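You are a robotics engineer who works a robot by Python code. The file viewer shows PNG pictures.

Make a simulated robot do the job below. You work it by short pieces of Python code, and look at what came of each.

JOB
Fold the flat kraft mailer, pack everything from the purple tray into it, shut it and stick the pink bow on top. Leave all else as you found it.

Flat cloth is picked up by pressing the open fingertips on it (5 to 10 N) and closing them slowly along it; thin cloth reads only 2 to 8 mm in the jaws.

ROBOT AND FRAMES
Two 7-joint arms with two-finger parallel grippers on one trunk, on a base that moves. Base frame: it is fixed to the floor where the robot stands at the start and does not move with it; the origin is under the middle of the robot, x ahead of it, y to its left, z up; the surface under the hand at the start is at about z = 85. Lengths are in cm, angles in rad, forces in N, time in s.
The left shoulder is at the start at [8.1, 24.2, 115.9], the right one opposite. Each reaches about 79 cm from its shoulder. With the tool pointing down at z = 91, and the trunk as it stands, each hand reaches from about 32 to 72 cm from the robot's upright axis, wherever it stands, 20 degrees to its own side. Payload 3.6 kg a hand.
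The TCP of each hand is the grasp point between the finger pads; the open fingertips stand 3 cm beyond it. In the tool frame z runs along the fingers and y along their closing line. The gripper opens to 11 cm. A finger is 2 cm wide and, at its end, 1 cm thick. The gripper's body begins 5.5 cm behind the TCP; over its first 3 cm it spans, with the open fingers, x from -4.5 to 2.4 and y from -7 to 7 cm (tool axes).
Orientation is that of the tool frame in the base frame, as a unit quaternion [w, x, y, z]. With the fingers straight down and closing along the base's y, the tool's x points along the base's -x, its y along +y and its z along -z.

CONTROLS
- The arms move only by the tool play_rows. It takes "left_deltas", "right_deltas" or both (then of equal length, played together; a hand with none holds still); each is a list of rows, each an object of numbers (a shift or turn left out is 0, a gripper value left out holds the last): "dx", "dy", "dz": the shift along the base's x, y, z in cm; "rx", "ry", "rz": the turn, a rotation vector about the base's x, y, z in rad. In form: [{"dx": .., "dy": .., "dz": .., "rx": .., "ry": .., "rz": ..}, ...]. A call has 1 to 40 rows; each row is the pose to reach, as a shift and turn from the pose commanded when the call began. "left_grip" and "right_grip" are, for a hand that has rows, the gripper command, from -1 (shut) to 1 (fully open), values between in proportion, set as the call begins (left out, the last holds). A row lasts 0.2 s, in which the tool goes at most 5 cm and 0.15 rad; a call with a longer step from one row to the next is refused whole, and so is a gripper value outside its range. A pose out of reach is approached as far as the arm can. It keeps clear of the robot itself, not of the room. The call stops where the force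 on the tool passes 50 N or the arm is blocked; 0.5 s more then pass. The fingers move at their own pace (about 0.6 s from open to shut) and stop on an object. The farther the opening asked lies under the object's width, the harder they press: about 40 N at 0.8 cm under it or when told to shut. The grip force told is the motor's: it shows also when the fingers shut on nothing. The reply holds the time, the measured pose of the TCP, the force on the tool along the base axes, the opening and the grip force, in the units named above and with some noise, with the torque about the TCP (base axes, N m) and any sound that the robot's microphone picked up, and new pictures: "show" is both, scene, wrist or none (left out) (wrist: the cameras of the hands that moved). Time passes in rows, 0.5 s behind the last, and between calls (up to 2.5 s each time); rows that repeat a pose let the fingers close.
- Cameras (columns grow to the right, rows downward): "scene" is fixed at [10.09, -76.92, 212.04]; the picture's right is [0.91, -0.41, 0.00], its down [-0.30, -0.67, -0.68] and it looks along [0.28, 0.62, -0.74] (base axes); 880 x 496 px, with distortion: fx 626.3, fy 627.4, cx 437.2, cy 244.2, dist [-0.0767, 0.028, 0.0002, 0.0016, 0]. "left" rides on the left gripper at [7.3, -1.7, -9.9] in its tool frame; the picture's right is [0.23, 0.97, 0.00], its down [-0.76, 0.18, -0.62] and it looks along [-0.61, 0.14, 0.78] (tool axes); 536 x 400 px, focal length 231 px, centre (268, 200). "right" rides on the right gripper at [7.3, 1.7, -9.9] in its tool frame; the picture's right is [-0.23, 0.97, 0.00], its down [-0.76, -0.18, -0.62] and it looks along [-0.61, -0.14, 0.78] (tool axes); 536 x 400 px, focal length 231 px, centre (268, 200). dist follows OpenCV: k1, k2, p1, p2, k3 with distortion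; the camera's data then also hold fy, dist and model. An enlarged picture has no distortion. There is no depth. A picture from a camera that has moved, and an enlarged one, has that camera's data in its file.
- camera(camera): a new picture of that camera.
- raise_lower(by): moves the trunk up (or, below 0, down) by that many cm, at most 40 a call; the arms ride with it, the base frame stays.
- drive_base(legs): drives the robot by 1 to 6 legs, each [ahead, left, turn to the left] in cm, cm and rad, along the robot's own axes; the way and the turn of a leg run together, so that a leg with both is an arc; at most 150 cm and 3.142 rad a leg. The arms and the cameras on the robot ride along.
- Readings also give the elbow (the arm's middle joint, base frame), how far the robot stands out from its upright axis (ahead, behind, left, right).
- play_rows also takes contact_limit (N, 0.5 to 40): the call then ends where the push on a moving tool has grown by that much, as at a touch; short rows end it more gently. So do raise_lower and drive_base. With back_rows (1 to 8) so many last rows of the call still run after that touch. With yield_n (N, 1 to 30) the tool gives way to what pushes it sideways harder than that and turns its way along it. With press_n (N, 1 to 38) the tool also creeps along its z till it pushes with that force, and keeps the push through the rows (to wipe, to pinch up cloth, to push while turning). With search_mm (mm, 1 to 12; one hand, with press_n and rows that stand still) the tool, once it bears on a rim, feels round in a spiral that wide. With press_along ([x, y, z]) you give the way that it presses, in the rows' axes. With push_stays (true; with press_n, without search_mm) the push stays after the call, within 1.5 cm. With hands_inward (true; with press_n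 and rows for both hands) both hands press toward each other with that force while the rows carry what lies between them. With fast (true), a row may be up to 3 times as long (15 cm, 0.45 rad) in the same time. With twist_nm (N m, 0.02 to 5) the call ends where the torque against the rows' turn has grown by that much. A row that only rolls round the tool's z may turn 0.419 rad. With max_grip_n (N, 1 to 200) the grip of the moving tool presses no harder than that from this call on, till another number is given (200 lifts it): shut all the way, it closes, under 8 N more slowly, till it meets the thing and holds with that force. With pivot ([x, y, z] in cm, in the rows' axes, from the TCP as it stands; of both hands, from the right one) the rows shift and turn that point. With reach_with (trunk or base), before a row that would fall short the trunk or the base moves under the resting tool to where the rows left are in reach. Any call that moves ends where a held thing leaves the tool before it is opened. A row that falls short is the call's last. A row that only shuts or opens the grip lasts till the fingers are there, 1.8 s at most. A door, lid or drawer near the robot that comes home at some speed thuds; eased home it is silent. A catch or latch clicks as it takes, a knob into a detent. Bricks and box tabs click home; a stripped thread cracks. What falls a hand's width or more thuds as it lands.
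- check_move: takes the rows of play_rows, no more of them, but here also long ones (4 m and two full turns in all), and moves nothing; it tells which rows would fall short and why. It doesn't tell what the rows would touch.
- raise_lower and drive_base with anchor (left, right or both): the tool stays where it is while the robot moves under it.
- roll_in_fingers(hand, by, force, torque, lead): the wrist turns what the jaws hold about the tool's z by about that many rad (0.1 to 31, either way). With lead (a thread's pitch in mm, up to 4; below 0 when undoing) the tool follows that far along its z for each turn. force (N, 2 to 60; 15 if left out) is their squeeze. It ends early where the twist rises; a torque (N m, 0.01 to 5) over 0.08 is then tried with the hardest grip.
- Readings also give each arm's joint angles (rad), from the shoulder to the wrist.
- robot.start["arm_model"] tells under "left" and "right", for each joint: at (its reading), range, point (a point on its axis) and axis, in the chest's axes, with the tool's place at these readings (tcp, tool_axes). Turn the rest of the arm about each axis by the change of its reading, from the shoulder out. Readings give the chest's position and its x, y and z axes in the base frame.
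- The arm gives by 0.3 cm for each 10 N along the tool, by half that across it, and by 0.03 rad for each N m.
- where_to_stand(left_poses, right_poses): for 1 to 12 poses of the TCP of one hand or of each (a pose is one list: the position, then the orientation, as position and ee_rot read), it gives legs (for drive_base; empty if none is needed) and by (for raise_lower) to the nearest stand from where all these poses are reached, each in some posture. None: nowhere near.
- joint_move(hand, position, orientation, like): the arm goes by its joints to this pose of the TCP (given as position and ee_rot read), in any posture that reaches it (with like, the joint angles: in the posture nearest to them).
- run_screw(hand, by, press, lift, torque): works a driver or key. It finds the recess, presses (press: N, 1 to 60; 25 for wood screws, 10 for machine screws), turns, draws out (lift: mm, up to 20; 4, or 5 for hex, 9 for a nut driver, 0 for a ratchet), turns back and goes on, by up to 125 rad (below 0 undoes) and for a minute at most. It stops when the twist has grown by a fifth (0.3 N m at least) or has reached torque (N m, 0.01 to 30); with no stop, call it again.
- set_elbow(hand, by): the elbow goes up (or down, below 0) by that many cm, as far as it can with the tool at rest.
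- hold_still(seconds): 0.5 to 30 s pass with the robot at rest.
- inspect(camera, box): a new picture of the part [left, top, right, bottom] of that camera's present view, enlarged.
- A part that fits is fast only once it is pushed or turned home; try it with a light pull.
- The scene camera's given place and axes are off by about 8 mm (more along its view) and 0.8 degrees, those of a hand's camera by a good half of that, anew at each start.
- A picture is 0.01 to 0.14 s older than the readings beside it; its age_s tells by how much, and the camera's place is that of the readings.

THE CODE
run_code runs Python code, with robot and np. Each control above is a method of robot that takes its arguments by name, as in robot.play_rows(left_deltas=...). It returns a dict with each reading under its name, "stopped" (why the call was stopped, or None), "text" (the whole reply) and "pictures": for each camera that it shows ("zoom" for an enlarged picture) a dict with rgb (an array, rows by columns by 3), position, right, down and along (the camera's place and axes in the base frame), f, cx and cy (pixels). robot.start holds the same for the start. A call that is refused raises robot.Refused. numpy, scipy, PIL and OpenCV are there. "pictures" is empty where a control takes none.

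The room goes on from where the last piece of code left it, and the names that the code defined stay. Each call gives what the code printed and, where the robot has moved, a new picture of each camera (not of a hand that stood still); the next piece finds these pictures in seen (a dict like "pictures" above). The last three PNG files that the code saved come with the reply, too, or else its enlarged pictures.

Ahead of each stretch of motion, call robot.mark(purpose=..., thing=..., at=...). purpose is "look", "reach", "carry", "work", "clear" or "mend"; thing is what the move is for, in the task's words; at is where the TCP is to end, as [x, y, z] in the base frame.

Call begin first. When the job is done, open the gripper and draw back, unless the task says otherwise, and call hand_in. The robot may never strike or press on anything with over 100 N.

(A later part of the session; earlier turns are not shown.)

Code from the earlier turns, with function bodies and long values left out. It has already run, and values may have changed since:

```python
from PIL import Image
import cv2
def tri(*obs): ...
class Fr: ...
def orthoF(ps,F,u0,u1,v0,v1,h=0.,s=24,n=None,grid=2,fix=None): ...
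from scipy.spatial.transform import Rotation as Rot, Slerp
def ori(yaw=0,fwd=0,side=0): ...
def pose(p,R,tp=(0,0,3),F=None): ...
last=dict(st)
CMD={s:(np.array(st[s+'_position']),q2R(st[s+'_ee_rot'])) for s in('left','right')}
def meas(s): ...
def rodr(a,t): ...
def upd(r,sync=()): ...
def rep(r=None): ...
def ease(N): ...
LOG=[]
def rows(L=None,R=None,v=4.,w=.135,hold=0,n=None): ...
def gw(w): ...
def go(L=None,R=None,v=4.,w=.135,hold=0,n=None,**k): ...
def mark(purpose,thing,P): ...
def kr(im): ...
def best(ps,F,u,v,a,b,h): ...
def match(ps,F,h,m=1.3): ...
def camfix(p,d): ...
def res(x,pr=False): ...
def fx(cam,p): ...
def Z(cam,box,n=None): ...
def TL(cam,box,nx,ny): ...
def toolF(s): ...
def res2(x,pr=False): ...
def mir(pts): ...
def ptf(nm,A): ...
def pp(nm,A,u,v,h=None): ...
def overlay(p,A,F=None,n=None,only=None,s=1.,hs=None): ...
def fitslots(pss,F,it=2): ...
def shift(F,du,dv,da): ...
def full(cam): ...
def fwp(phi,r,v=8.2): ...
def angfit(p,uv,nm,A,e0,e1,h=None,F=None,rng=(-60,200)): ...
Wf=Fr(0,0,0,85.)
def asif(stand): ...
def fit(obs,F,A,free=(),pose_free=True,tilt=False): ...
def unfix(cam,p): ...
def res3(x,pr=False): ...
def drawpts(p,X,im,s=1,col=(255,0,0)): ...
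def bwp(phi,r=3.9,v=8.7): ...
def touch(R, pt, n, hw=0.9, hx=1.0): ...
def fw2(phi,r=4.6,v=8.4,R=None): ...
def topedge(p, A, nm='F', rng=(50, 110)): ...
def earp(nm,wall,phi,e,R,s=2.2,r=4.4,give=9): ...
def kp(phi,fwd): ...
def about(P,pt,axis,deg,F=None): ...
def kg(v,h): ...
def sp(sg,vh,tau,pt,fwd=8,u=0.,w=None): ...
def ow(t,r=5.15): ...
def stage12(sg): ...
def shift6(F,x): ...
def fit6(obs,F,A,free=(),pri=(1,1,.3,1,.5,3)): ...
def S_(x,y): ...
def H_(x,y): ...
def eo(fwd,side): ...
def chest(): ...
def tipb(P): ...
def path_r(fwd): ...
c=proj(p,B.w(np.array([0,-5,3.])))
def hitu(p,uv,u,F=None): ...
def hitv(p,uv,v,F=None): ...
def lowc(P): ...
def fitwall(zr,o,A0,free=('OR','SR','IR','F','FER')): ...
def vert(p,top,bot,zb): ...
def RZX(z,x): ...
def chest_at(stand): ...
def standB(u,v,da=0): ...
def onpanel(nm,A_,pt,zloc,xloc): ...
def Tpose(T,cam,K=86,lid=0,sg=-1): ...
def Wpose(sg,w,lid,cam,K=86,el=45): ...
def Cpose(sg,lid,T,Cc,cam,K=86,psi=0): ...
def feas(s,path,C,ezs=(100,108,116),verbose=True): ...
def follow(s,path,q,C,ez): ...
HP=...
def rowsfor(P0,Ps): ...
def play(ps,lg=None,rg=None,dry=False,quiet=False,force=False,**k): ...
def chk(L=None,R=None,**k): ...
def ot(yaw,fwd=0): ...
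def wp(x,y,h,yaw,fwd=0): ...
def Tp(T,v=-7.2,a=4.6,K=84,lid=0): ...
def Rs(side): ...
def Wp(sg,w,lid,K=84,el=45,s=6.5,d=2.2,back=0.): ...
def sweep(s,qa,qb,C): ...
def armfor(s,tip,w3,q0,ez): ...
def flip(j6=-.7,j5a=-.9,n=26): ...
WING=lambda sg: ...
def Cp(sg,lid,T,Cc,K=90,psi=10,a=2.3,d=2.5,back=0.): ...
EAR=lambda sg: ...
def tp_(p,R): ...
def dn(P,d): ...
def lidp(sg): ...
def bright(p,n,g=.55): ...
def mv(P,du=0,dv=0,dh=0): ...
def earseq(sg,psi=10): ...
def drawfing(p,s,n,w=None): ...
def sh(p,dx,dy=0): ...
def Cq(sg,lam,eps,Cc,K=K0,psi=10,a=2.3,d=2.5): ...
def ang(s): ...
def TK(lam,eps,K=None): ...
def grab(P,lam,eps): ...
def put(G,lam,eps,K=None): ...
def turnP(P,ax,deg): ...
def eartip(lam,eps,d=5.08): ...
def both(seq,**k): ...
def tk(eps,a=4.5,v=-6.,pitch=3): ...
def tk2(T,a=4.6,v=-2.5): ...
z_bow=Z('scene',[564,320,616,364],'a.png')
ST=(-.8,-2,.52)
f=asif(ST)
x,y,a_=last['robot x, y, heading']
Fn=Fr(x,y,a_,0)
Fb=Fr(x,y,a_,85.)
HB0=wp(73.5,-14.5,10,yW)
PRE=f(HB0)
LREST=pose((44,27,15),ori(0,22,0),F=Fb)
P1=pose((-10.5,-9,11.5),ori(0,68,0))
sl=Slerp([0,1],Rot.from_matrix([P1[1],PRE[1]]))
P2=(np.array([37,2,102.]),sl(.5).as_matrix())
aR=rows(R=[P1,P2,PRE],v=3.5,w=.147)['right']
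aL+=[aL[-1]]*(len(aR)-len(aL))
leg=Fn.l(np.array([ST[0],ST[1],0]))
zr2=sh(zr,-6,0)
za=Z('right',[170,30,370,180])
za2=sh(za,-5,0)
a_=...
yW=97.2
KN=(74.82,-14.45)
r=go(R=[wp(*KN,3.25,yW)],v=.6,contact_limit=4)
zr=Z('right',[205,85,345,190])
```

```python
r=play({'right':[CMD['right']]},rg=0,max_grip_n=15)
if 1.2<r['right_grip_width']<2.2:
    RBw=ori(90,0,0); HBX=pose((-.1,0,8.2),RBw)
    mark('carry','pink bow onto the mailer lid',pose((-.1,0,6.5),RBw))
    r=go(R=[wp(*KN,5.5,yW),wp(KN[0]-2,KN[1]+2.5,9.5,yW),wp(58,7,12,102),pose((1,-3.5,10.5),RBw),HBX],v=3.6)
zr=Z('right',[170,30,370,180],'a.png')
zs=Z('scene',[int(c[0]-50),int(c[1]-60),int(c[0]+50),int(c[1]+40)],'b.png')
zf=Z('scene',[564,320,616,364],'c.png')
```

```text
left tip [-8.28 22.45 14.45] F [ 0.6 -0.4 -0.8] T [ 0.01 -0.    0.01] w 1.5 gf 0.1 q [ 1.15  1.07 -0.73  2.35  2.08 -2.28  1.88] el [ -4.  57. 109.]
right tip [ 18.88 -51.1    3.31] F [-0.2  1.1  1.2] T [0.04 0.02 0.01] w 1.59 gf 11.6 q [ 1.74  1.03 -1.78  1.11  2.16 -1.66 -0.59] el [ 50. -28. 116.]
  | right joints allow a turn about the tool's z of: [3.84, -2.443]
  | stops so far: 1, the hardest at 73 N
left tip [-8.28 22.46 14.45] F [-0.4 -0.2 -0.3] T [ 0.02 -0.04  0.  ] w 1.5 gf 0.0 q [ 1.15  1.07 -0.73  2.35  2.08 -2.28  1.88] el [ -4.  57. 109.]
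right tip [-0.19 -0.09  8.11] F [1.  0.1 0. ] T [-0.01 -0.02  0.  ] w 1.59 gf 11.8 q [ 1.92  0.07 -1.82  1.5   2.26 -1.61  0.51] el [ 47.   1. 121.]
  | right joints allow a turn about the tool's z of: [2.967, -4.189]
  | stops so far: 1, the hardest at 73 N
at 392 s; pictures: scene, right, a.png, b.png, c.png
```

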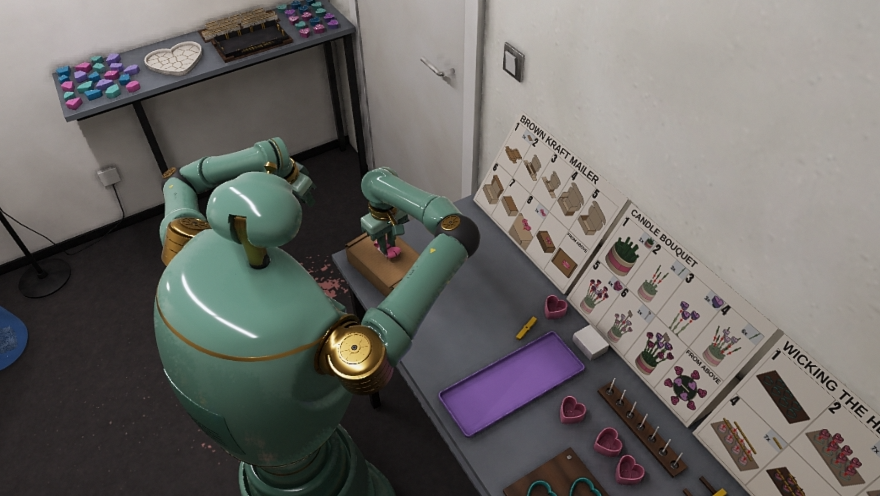

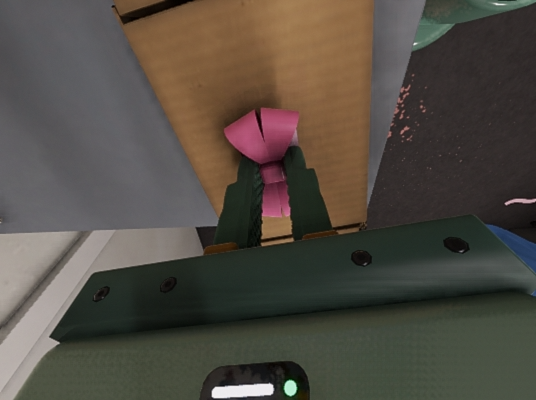

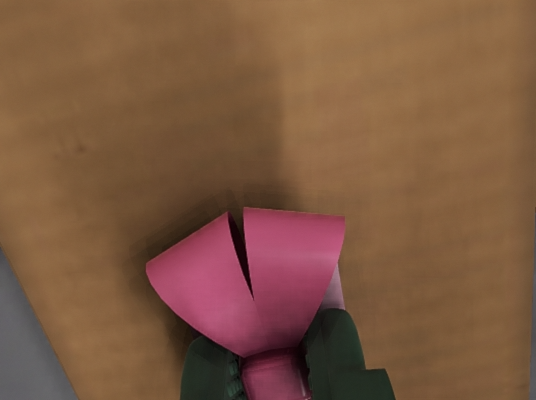

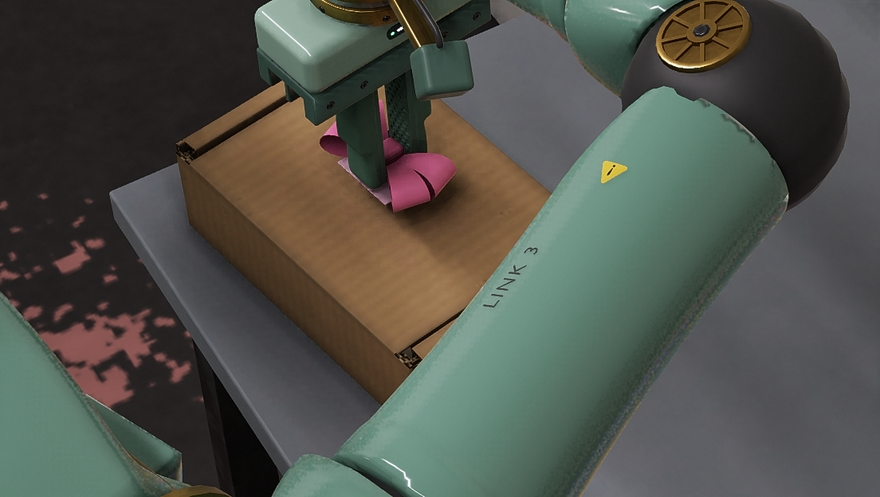

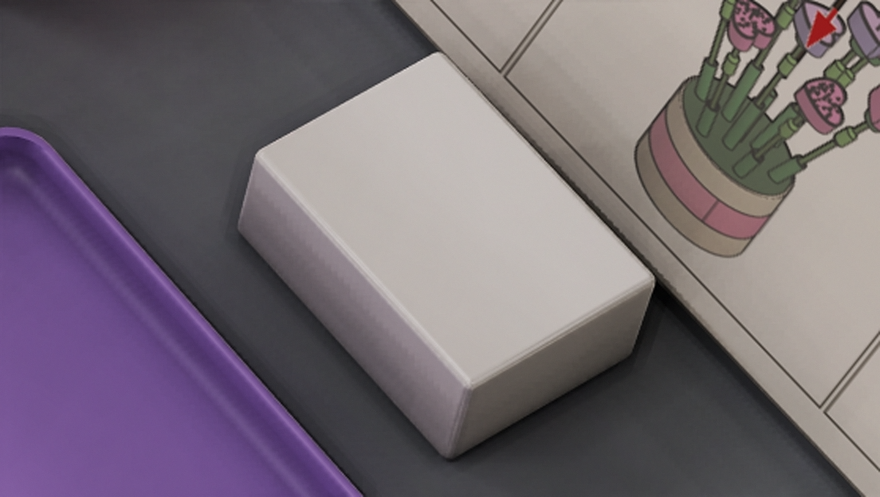

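```python
PD=pose((-.05,0,6.45),RBw)
mark('work','pink bow (press it onto the lid)',PD)
r=go(R=[PD],v=.55,contact_limit=4)
r=play({'right':[CMD['right']]*9},press_n=12)
zs=Z('scene',[int(c[0]-35),int(c[1]-45),int(c[0]+25),int(c[1]+15)],'b.png')
zr=Z('right',[170,30,370,180],'a.png')
```

```text
left tip [-8.28 22.46 14.45] F [ 0.1 -0.3 -0.1] T [ 0.   -0.03  0.  ] w 1.5 gf 0.0 q [ 1.15  1.07 -0.73  2.35  2.08 -2.28  1.88] el [ -4.  57. 109.]
right tip [-0.14 -0.03  6.46] F [ 0.2  0.5 -0.2] T [-0.01  0.   -0.01] w 1.59 gf 11.5 q [ 1.89  0.07 -1.84  1.49  2.21 -1.58  0.5 ] el [ 48.   1. 120.]
  | right joints allow a turn about the tool's z of: [3.142, -4.014]
  | stops so far: 1, the hardest at 73 N
left tip [-8.31 22.49 14.44] F [-0.4  0.1 -0.4] T [-0.01  0.   -0.01] w 1.5 gf 0.1 q [ 1.15  1.07 -0.73  2.35  2.08 -2.28  1.88] el [ -4.  57. 109.]
right tip [-0.1   0.02  6.34] F [ 1.3  0.  12.4] T [-0.05 -0.   -0.05] w 1.59 gf 12.3 q [ 1.88  0.06 -1.84  1.48  2.21 -1.59  0.5 ] el [ 48.   1. 120.]
  | right joints allow a turn about the tool's z of: [3.142, -4.014]
  | stops so far: 1, the hardest at 73 N
at 395 s; pictures: scene, right, b.png, a.png
```

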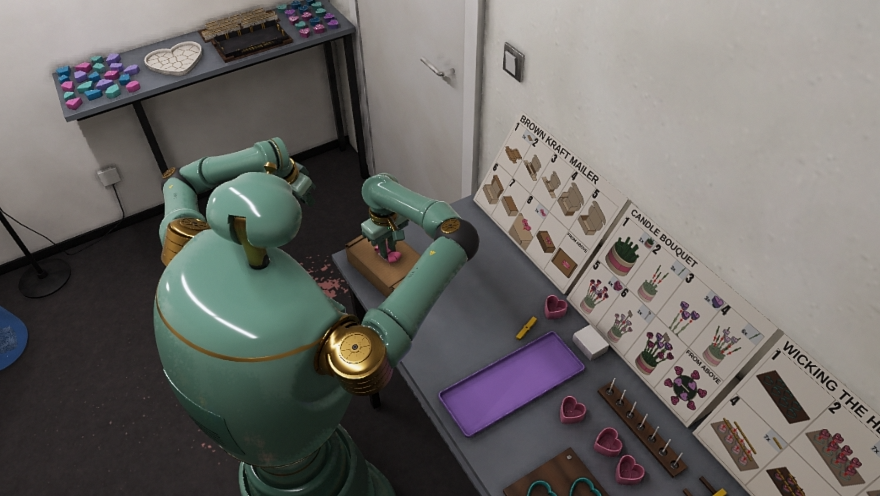

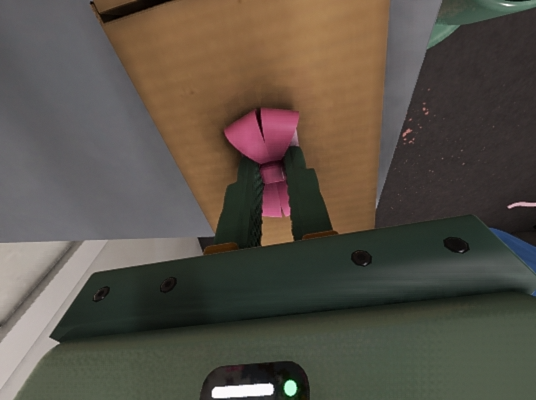

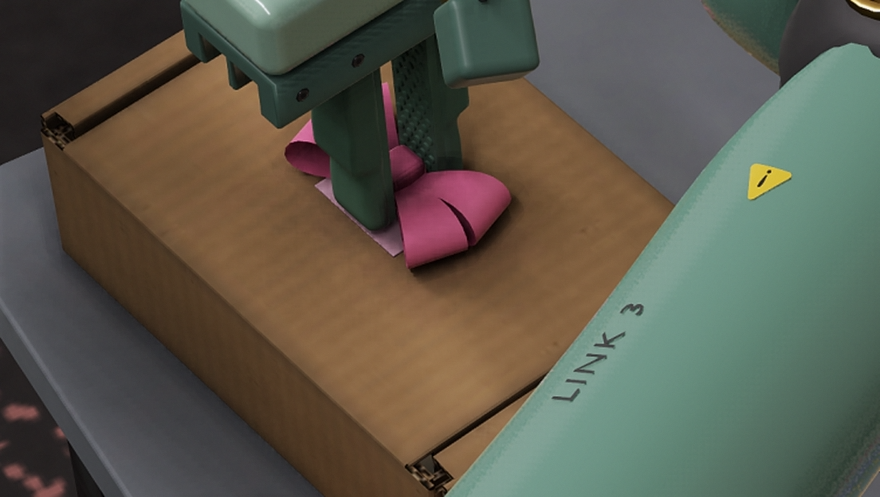

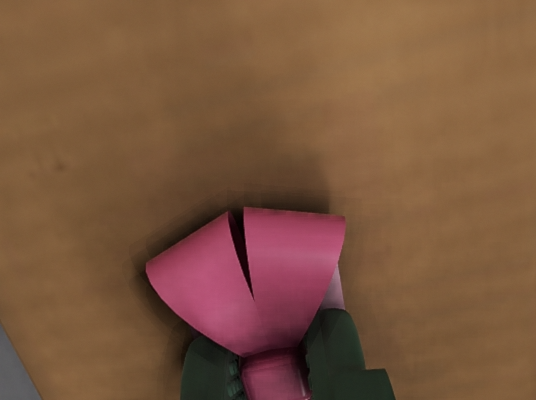

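```python
z0=Z('right',[70,0,150,60]); s0=Z('scene',[340,235,400,300])
P=CMD['right']
mark('work','pink bow (light pull to check it)',mv(P,0,0,.35))
r=go(R=[mv(P,0,0,.75)],v=.3,hold=3)
z1=Z('right',[70,0,150,60]); s1=Z('scene',[340,235,400,300])
Image.fromarray(np.hstack([z0['rgb'],z1['rgb']])).save('a.png')
Image.fromarray(np.vstack([s0['rgb'],s1['rgb']])).save('b.png')
g=lambda p:cv2.cvtColor(p['rgb'],cv2.COLOR_RGB2GRAY).astype(np.float32)
print(cv2.phaseCorrelate(g(z0),g(z1)),cv2.phaseCorrelate(g(s0)[60:330,60:330],g(s1)[60:330,60:330]))
```

```text
left tip [-8.27 22.51 14.38] F [-0.1  0.1  1.1] T [ 0.01 -0.01 -0.01] w 1.5 gf 0.1 q [ 1.15  1.07 -0.73  2.35  2.08 -2.28  1.88] el [ -4.  57. 109.]
right tip [-0.2  -0.05  6.68] F [ 0.6  0.1 -0.2] T [-0.06  0.03  0.  ] w 1.59 gf 12.0 q [ 1.89  0.06 -1.84  1.49  2.22 -1.6   0.5 ] el [ 47.   1. 120.]
  | right joints allow a turn about the tool's z of: [3.142, -4.014]
  | stops so far: 1, the hardest at 73 N
((23.993020993741112, 10.627213249018439), 0.6283740279586227) ((-0.08325572737626885, 0.6162483945057886), 1.0035685355313357)
at 396 s; pictures: scene, right, a.png, b.png
```

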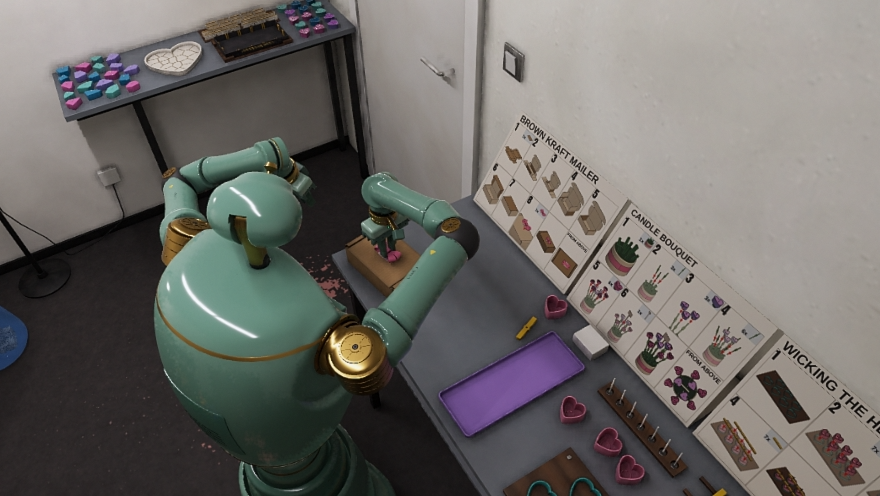

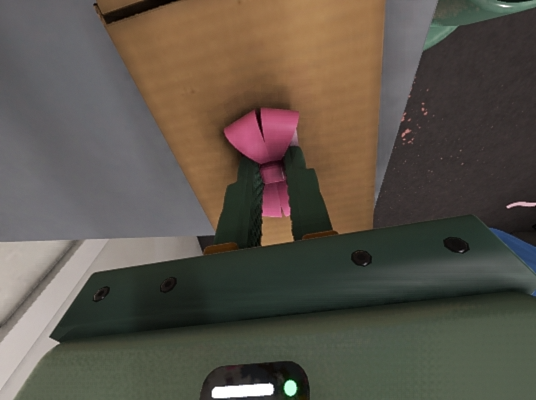

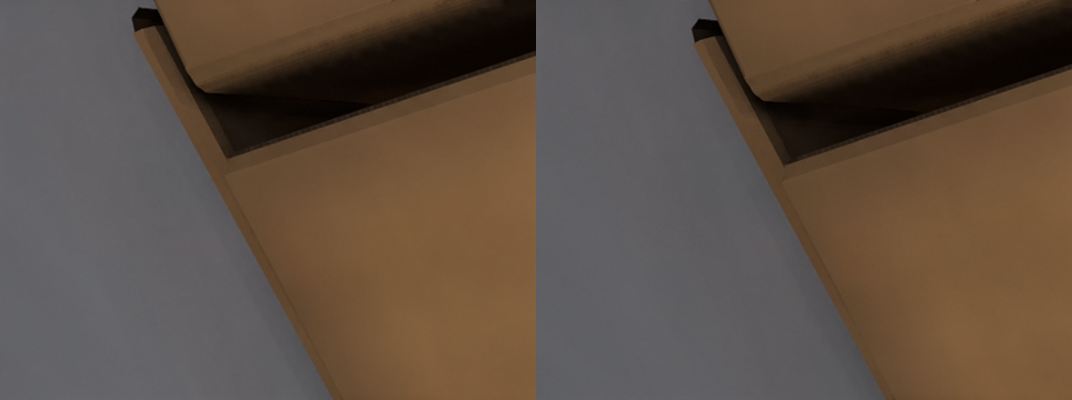

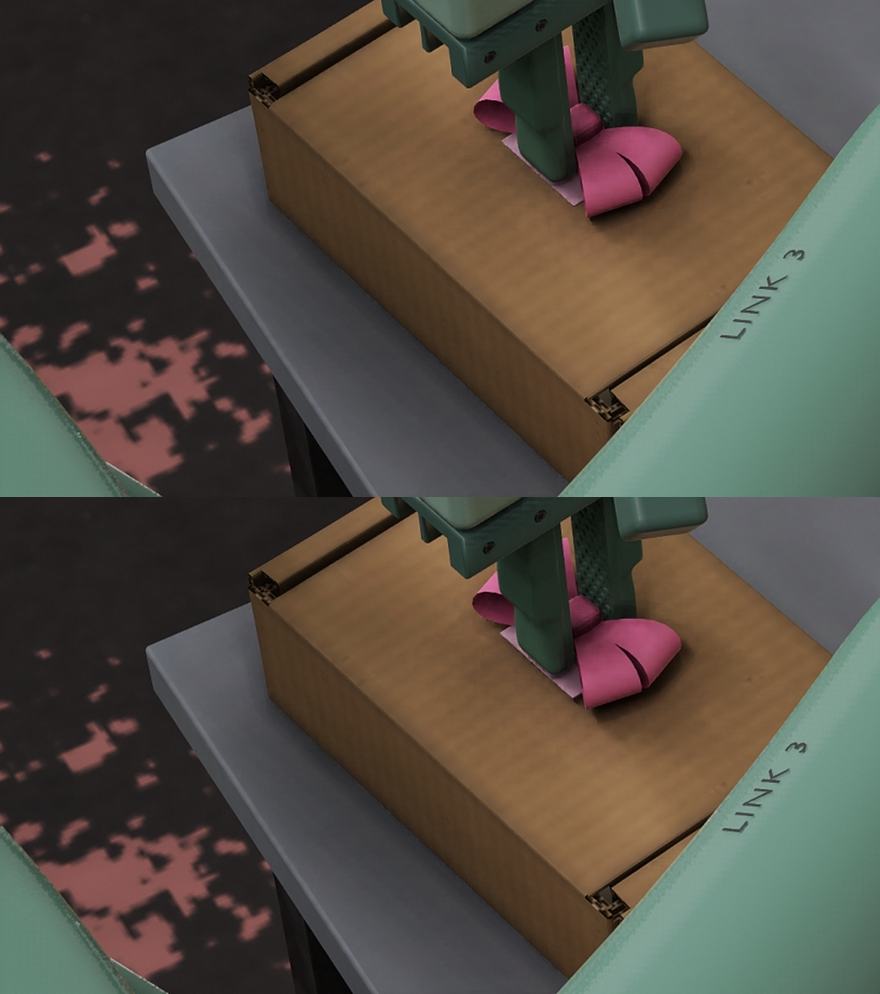

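```python
print(LOG[-2][-700:]); print(LOG[-1][-500:])
zq=Z('scene',[372,240,408,270],'a.png')
zl=full('left'); Image.fromarray(zl['rgb']).save('b.png')
zk=Z('scene',[505,208,545,250],'c.png')
```

```text
3]
right_position: [40.86, 28.36, 94.34]
right_ee_rot: [0.0, 0.808, -0.59, 0.001]
right_contact_force: [1.2, 0.4, 12.4]
right_mean force: [0.34, -0.04, 11.15]
right_torque: [-0.05, -0.02, -0.05]
right_grip_width: 1.59
right_finger_force: 12.3
right_joint angles: [1.883, 0.063, -1.838, 1.485, 2.21, -1.588, 0.499]
right_elbow: [47.5, 0.95, 119.97]
right joints allow a turn about the tool's z of: [3.142, -4.014]
trunk travel left (down, up): [-27.8, 48.5]
robot x, y, heading: [1.8, 1.75, 0.527]
stands out: [53.2, 29.0, 58.0, 30.4]
chest position: [7.08, 4.5, 116.45]
chest axes: [[0.8521, 0.4954, -0.1686], [-0.5026, 0.8645, -0.0001], [0.1457, 0.0848, 0.9857]]
stops so far: 1, the hardest at 73 N
right_grip_width: 1.59
right_finger_force: 12.0
right_joint angles: [1.892, 0.065, -1.836, 1.491, 2.22, -1.595, 0.504]
right_elbow: [47.3, 1.01, 120.09]
right joints allow a turn about the tool's z of: [3.142, -4.014]
trunk travel left (down, up): [-27.8, 48.5]
robot x, y, heading: [1.8, 1.75, 0.527]
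stands out: [53.2, 29.0, 58.0, 30.4]
chest position: [7.17, 4.6, 116.41]
chest axes: [[0.852, 0.4953, -0.1695], [-0.5026, 0.8645, 0.0], [0.1465, 0.0852, 0.9855]]
stops so far: 1, the hardest at 73 N
at 396 s; pictures: a.png, b.png, c.png
```

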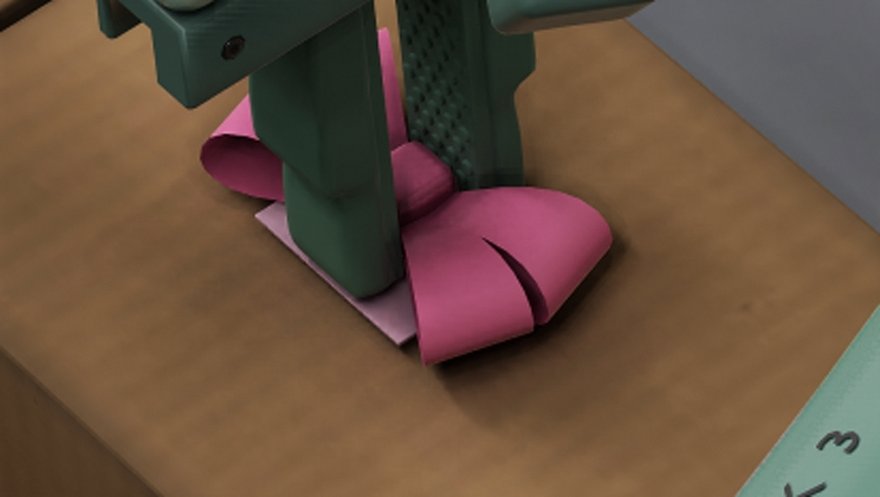

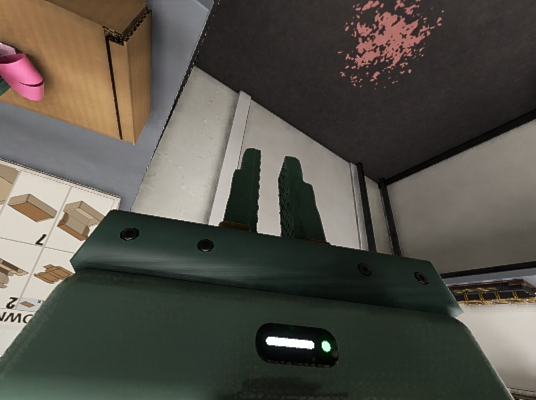

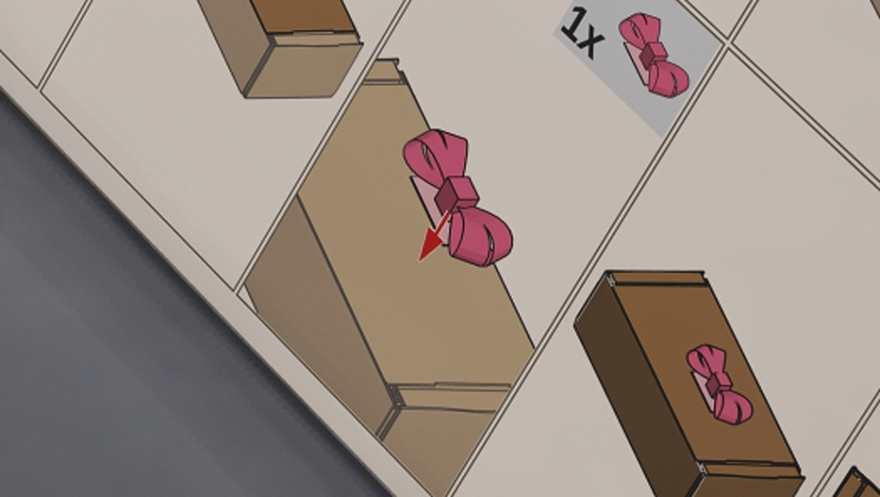

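```python
zk=Z('scene',[548,244,580,282],'a.png')
zk2=Z('scene',[530,226,562,256],'b.png')
zk3=Z('scene',[470,105,640,300],'c.png')
```

```text
at 396 s; pictures: a.png, b.png, c.png
```

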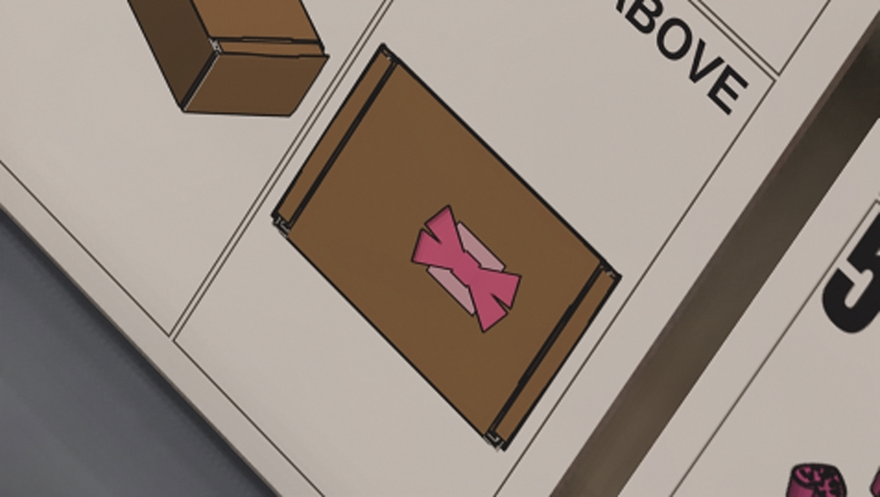

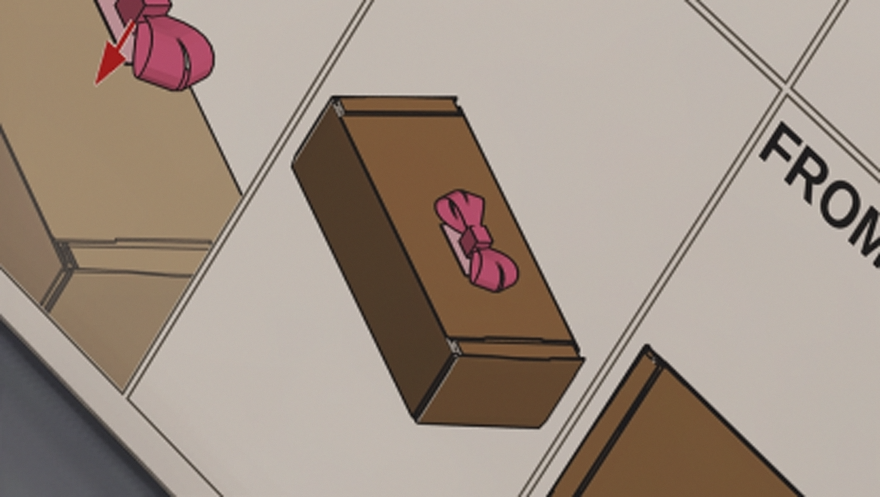

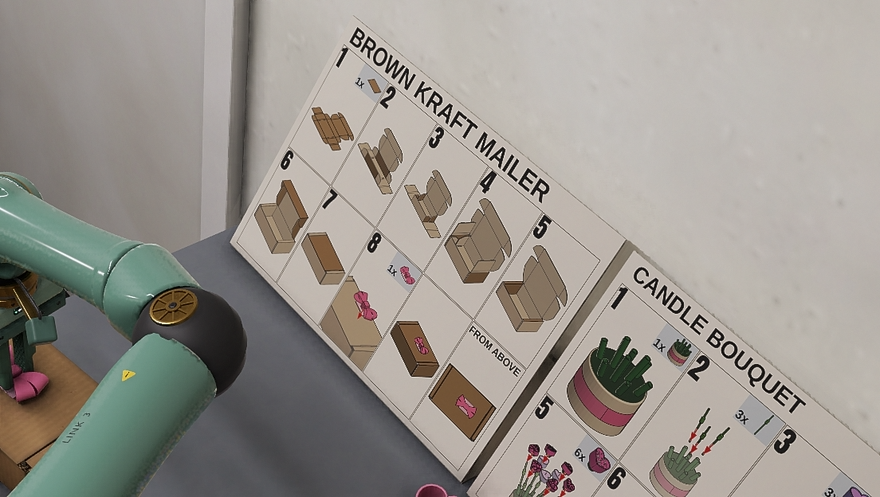

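```python
src=np.float32([(383,45),(621,276),(503,450),(272,216)]); dst=np.float32([(6.35,10.37),(6.35,-10.37),(-6.35,-10.37),(-6.35,10.37)])
H_=cv2.getPerspectiveTransform(src,dst)
q=cv2.perspectiveTransform(np.float32([[(459,222),(506,267),(474,315),(427,269),(466,268),(449,205),(521,277),(484,332),(412,261)]]),H_)[0]; print(q.round(2),q[:4].mean(0),q[5:].mean(0))
S_=np.array([[0,-30,360],[-30,0,240],[0,0,1.]])@H_
Image.fromarray(cv2.warpPerspective(zk['rgb'],S_,(720,480),flags=cv2.INTER_CUBIC)).save('a.png')
```

```text
[[ 1.76 -0.06]
 [ 1.82 -4.13]
 [-1.69 -4.14]
 [-1.73 -0.02]
 [ 0.03 -2.06]
 [ 2.08  1.07]
 [ 2.03 -5.26]
 [-2.   -5.26]
 [-2.04  1.07]] [ 0.04066843 -2.0877223 ] [ 0.01755524 -2.095612  ]
at 396 s; pictures: a.png
```

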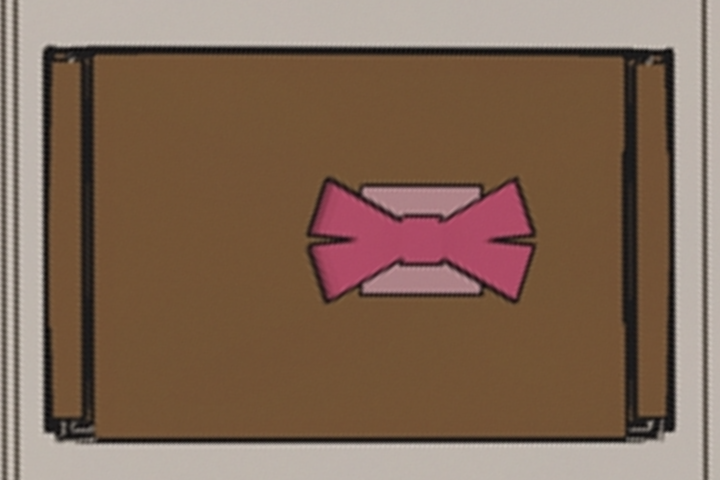

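```python
CMD['right']=meas('right')
PD=pose((.05,-2.09,6.5),RBw)
mark('mend','pink bow (to the place the card shows)',PD)
r=go(R=[pose((-.1,-.3,7.8),RBw),pose((.05,-1.8,7.8),RBw),pose((.05,-2.09,7.1),RBw),PD],v=.8,quiet=True)
mark('work','pink bow (press it onto the lid)',PD)
r=play({'right':[CMD['right']]*12},press_n=18)
z0=Z('right',[70,0,190,90]); s0=Z('scene',[340,235,400,300])
P=CMD['right']
mark('work','pink bow (light pull to check it)',mv(P,0,0,.35))
r=go(R=[mv(P,0,0,.9)],v=.3,hold=3)
z1=Z('right',[70,0,190,90]); s1=Z('scene',[340,235,400,300])
Image.fromarray(np.hstack([z0['rgb'],z1['rgb']])).save('a.png')
Image.fromarray(np.vstack([s0['rgb'],s1['rgb']])).save('b.png')
print(cv2.phaseCorrelate(g(z0),g(z1)),cv2.phaseCorrelate(g(s0)[50:130,230:330],g(s1)[50:130,230:330]))
print([l for l in LOG[-1].split('\n') if 'mean' in l or 'heard' in l],[l for l in LOG[-2].split('\n') if 'mean' in l or 'heard' in l])
```

```text
left tip [-8.31 22.44 14.45] F [ 0.1 -0.6  0.5] T [0.03 0.   0.01] w 1.5 gf 0.0 q [ 1.15  1.07 -0.73  2.35  2.08 -2.28  1.88] el [ -4.  57. 109.]
right tip [ 0.06 -2.03  6.27] F [-0.7 -2.5 17.6] T [-0.04  0.   -0.01] w 1.58 gf 12.1 q [ 1.88  0.13 -1.84  1.56  2.18 -1.58  0.5 ] el [ 49.  -1. 120.]
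  | right joints allow a turn about the tool's z of: [3.142, -4.014]
  | stops so far: 1, the hardest at 73 N
left tip [-8.28 22.44 14.38] F [-0.4  0.7 -0.4] T [ 0.03  0.01 -0.03] w 1.5 gf 0.1 q [ 1.15  1.07 -0.73  2.35  2.08 -2.28  1.88] el [ -4.  57. 109.]
right tip [ 0.05 -2.1   6.32] F [-0.2  0.3  0.3] T [0.02 0.   0.  ] w 1.58 gf 12.2 q [ 1.89  0.14 -1.84  1.57  2.19 -1.58  0.5 ] el [ 49.  -1. 120.]
  | right joints allow a turn about the tool's z of: [3.142, -4.014]
  | stops so far: 1, the hardest at 73 N
((15.963378546964236, 5.8595884413747115), 0.6469770823584663) ((0.40690348498714, 0.016802458209561166), 1.0288209129571915)
['left_mean force: [-0.17, 0.2, 0.15]', 'right_mean force: [-0.04, 0.0, -0.37]'] ['left_mean force: [0.09, -0.12, 0.06]', 'right_mean force: [-0.1, -1.98, 16.49]']
at 403 s; pictures: scene, right, a.png, b.png
```

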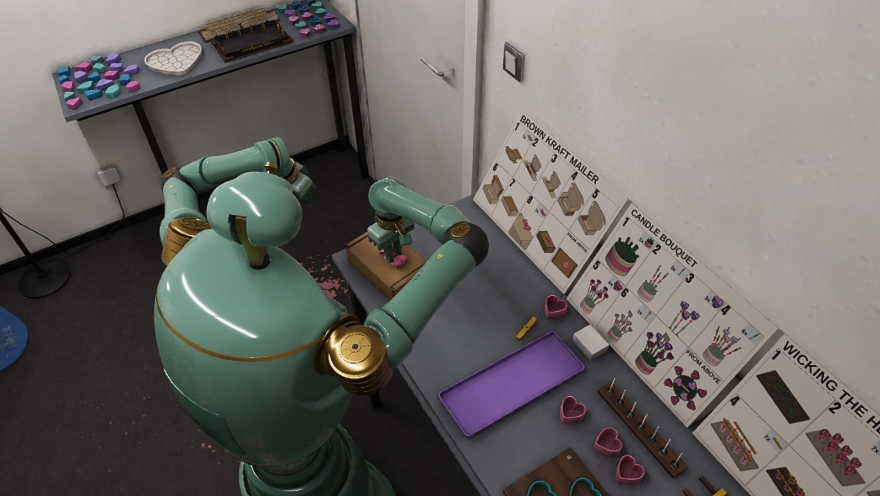

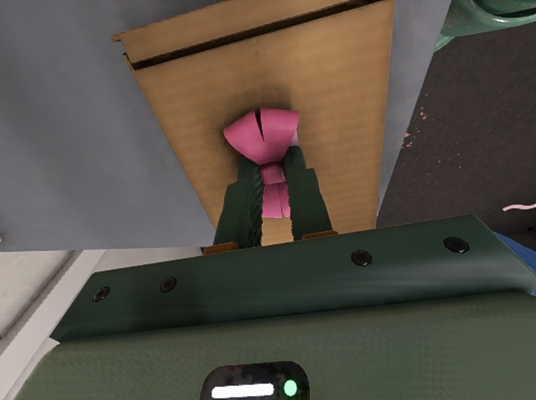

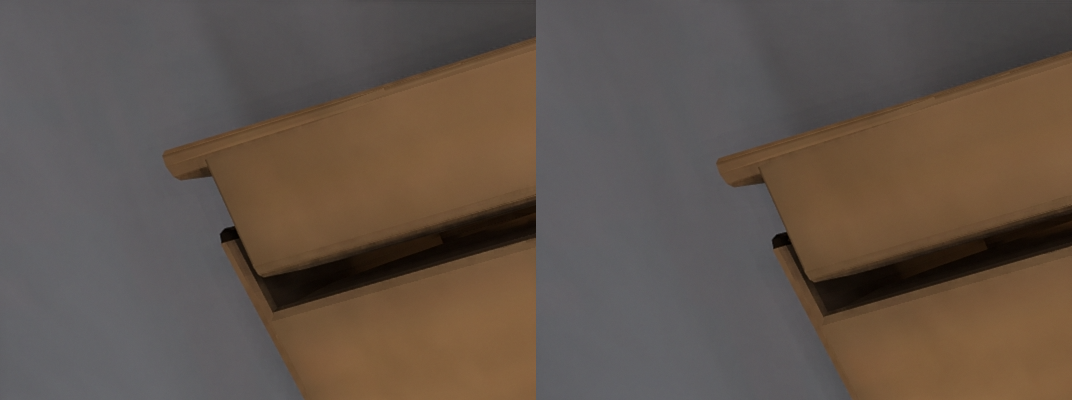

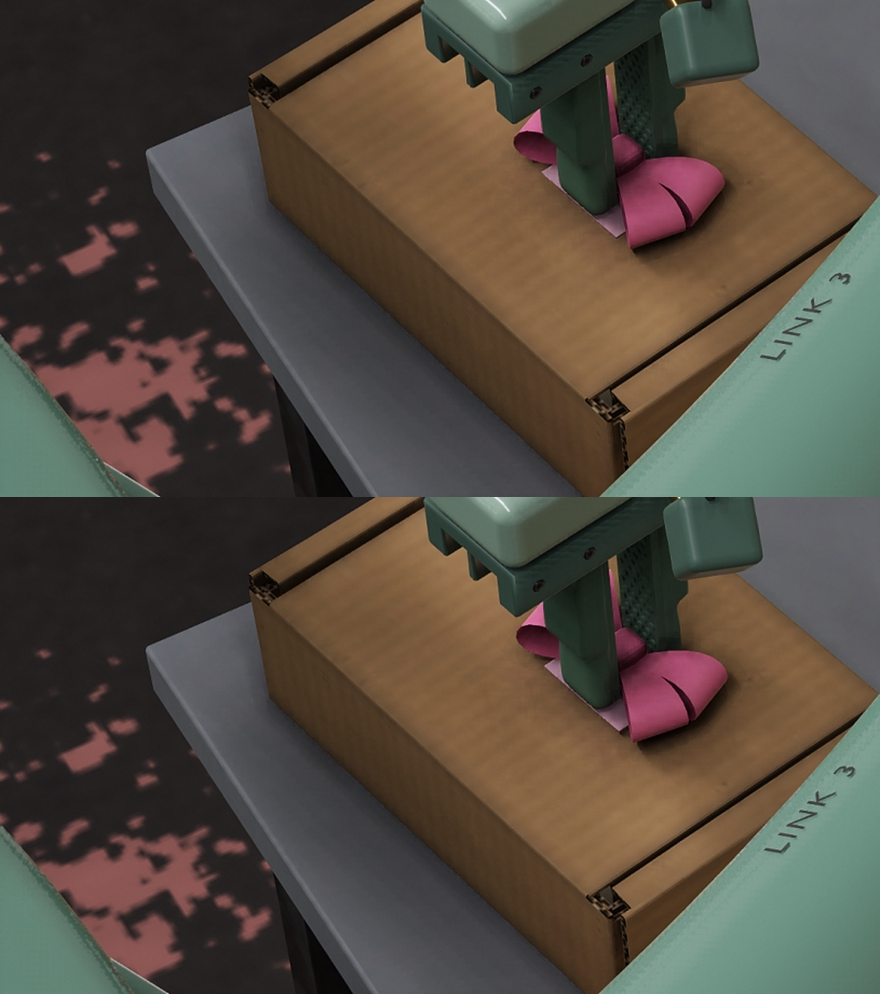

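```python
CMD['right']=meas('right')
PD=pose((.05,-2.09,6.45),RBw)
mark('mend','pink bow (press it on again)',PD)
r=go(R=[pose((.05,-2.09,7.7),RBw),PD],v=.8,quiet=True)
mark('work','pink bow (press its base onto the lid)',PD)
r=play({'right':[CMD['right']]*8},press_n=20)
r=play({'right':[CMD['right']]*14},rg=2.05,press_n=20)
print([l for l in LOG[-1].split('\n') if 'mean' in l or 'heard' in l])
s0=Z('scene',[360,235,412,285],'a.png'); z0=Z('right',[205,85,345,190],'b.png')
```

```text
left tip [-8.37 22.44 14.38] F [-0.4 -0.2  0.1] T [-0.01 -0.03  0.02] w 1.5 gf 0.2 q [ 1.15  1.07 -0.73  2.35  2.08 -2.28  1.88] el [ -4.  57. 109.]
right tip [ 0.12 -2.    6.16] F [-0.5 -1.7 19.6] T [-0.04  0.01  0.02] w 1.59 gf 12.3 q [ 1.88  0.13 -1.84  1.57  2.17 -1.57  0.51] el [ 49.  -1. 120.]
  | right joints allow a turn about the tool's z of: [3.142, -4.014]
  | stops so far: 1, the hardest at 73 N
left tip [-8.38 22.43 14.41] F [ 0.3  0.1 -0.4] T [-0.02 -0.    0.01] w 1.5 gf 0.1 q [ 1.15  1.07 -0.73  2.35  2.08 -2.28  1.88] el [ -4.  57. 109.]
right tip [ 0.08 -2.01  6.15] F [-0.7 -3.5 19.3] T [-0.09  0.1   0.04] w 2.11 gf 3.8 q [ 1.88  0.13 -1.84  1.57  2.17 -1.58  0.51] el [ 48.  -1. 120.]
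  | right joints allow a turn about the tool's z of: [3.142, -4.014]
  | stops so far: 1, the hardest at 73 N
['left_mean force: [0.11, -0.09, 0.01]', 'right_mean force: [0.15, -2.57, 19.88]']
at 410 s; pictures: scene, right, a.png, b.png
```

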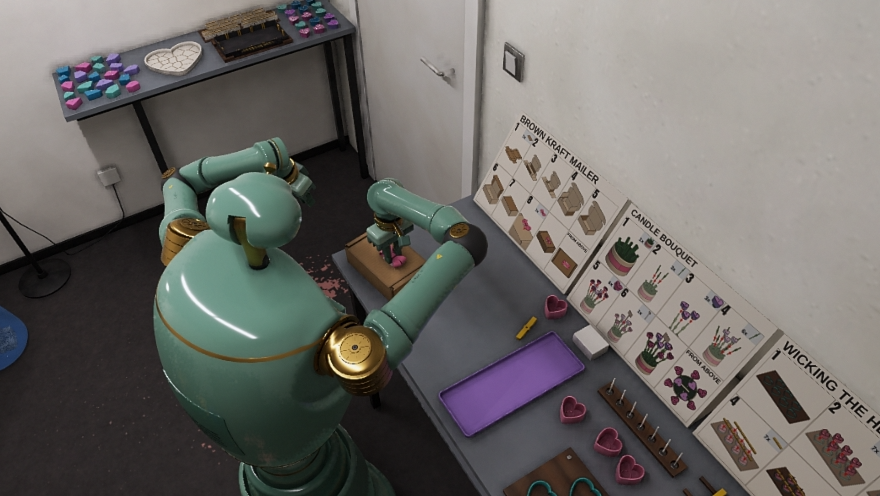

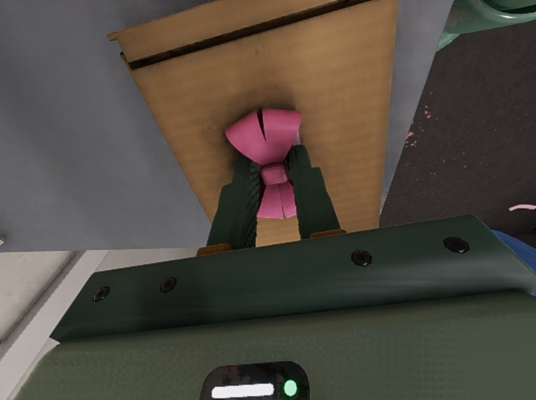

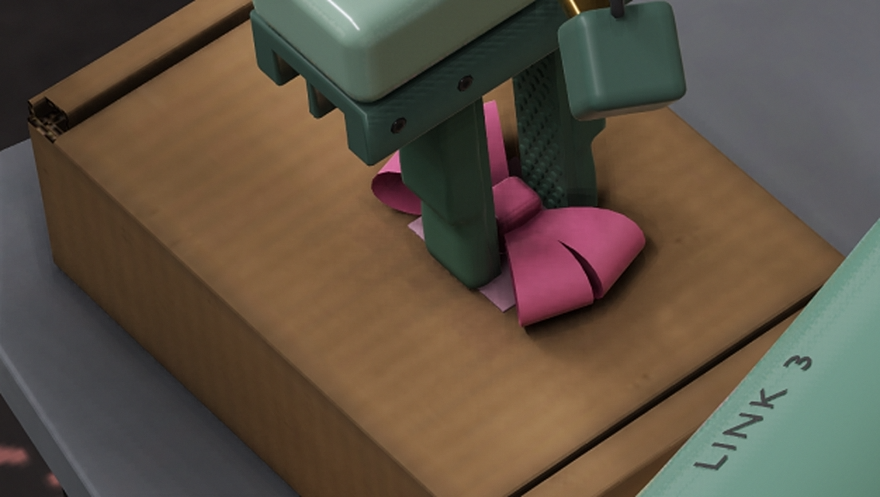

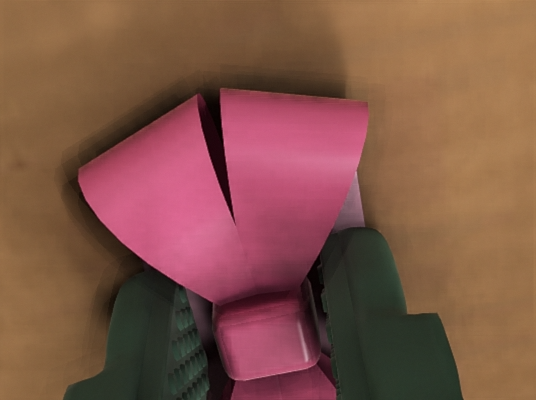

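```python
P=CMD['right']
mark('work','pink bow (light nudge to check it)',mv(P,.65,0,.4))
s0=Z('scene',[360,235,412,285])
r=go(R=[mv(P,0,0,1.0),mv(P,.68,0,1.0)],v=.3,hold=2)
s1=Z('scene',[360,235,412,285]); z1=Z('right',[205,85,345,190],'b.png')
Image.fromarray(np.vstack([s0['rgb'],s1['rgb']])).save('a.png')
print('box',cv2.phaseCorrelate(g(s0)[60:200,10:140],g(s1)[60:200,10:140]),'bow',cv2.phaseCorrelate(g(s0)[220:350,510:680],g(s1)[220:350,510:680]))
```

```text
left tip [-8.15 22.5  14.36] F [-0.4 -0.7  0.7] T [ 0.01 -0.01 -0.01] w 1.5 gf 0.1 q [ 1.15  1.07 -0.73  2.35  2.08 -2.28  1.88] el [ -4.  57. 109.]
right tip [ 0.8  -2.05  6.38] F [-0.4  0.3  1.3] T [ 0.02  0.02 -0.02] w 2.04 gf 0.3 q [ 1.88  0.13 -1.84  1.54  2.19 -1.59  0.5 ] el [ 49.  -1. 120.]
  | right joints allow a turn about the tool's z of: [3.142, -4.014]
  | stops so far: 1, the hardest at 73 N
box ((0.7366050326303935, 0.42323674324345006), 0.354682931193599) bow ((0.23978603978717672, 0.45417860394505283), 0.27513952137511455)
at 412 s; pictures: scene, right, b.png, a.png
```

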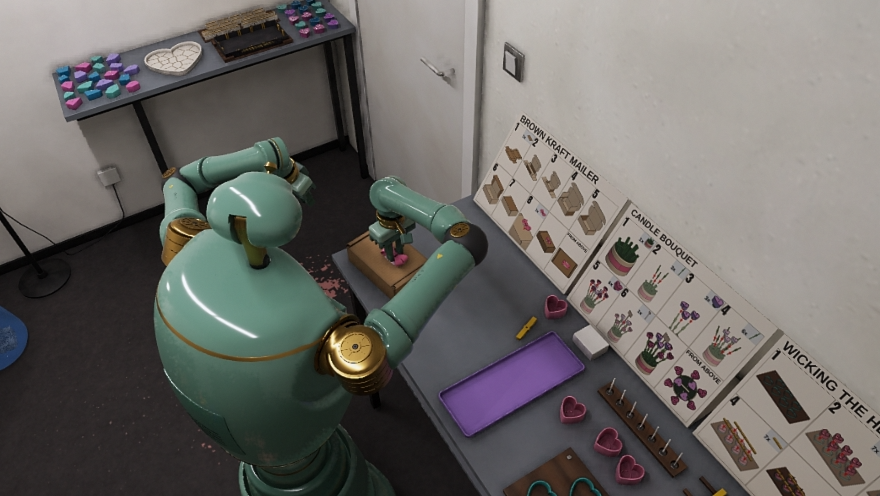

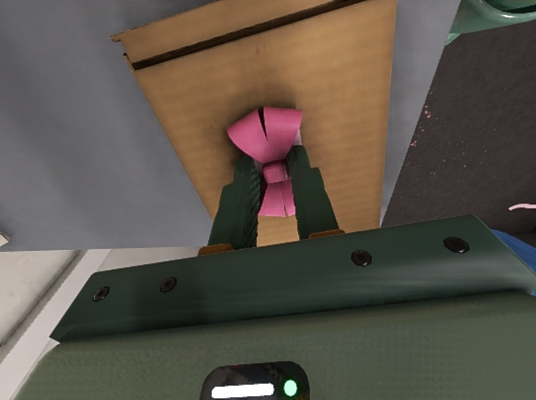

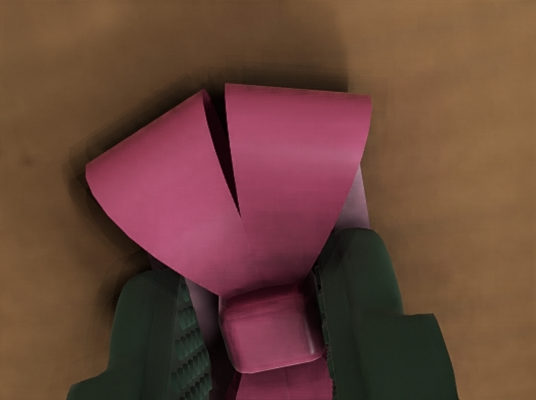

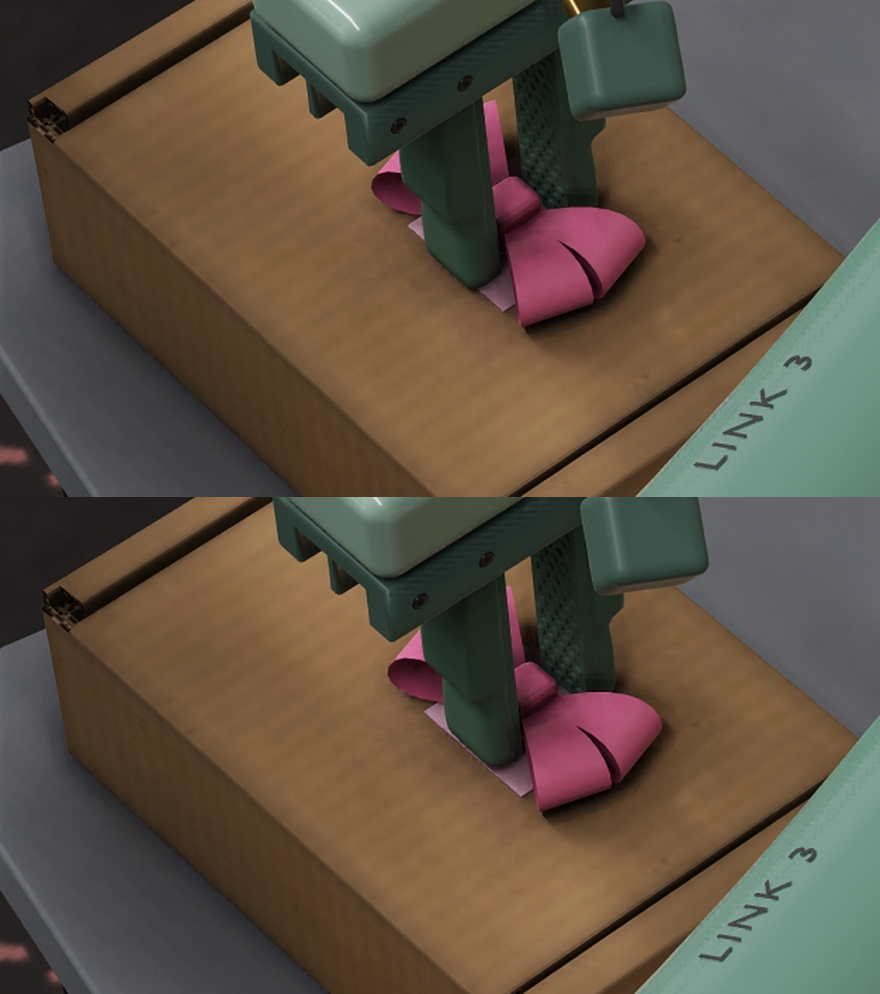

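```python
P0=CMD['right']
P1=mv(P0,0,0,1.0)
P2=mv(P0,0,0,6.0)
P3=pose((-5,-20,17),RBw)
print(chk(R=[P1,P2,P3]))
mark('clear','pink bow',P3)
ps=rows(R=[P2,P3],v=4.)
ps['right']=[P0]+ps['right']
r=play(ps,rg=4.5)
```

```text
every row is in reach
left tip [-8.14 22.49 14.34] F [ 0.6 -0.7  0.5] T [0.   0.   0.02] w 1.5 gf 0.2 q [ 1.15  1.07 -0.73  2.35  2.08 -2.28  1.88] el [ -4.  57. 109.]
right tip [ -5.07 -19.92  16.19] F [ 0.1  0.4 -0.9] T [-0.01  0.04  0.01] w 4.55 gf 0.0 q [ 2.19  0.72 -1.81  2.2   2.41 -1.71  0.58] el [ 50. -20. 126.]
  | right joints allow a turn about the tool's z of: [3.142, -4.363]
  | stops so far: 1, the hardest at 73 N
at 414 s; pictures: scene, right
```

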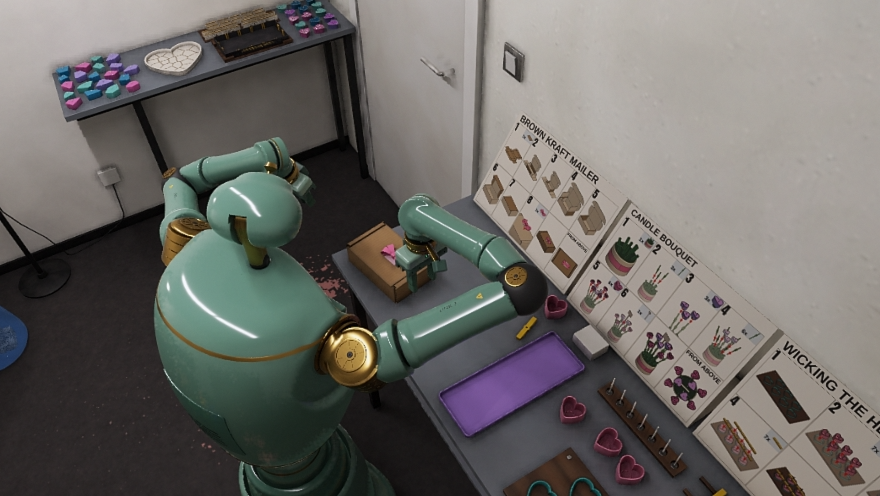

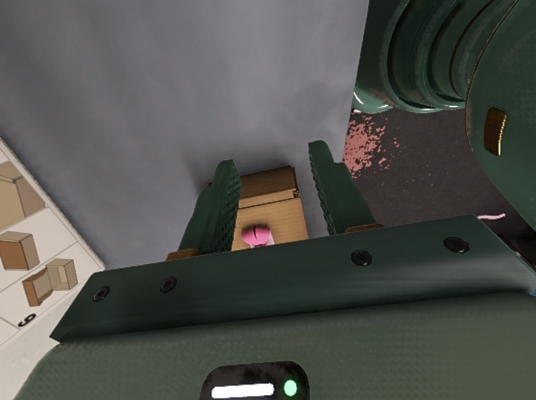

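```python
Z('scene',[330,190,470,320],'b.png')
Z('scene',[420,260,720,496],'t.png')
r=robot.camera(camera='left')
from PIL import Image
Image.fromarray(r['pictures']['left']['rgb']).resize((1072,800)).save('l.png')
```

```text
at 414 s; pictures: b.png, t.png, l.png
```

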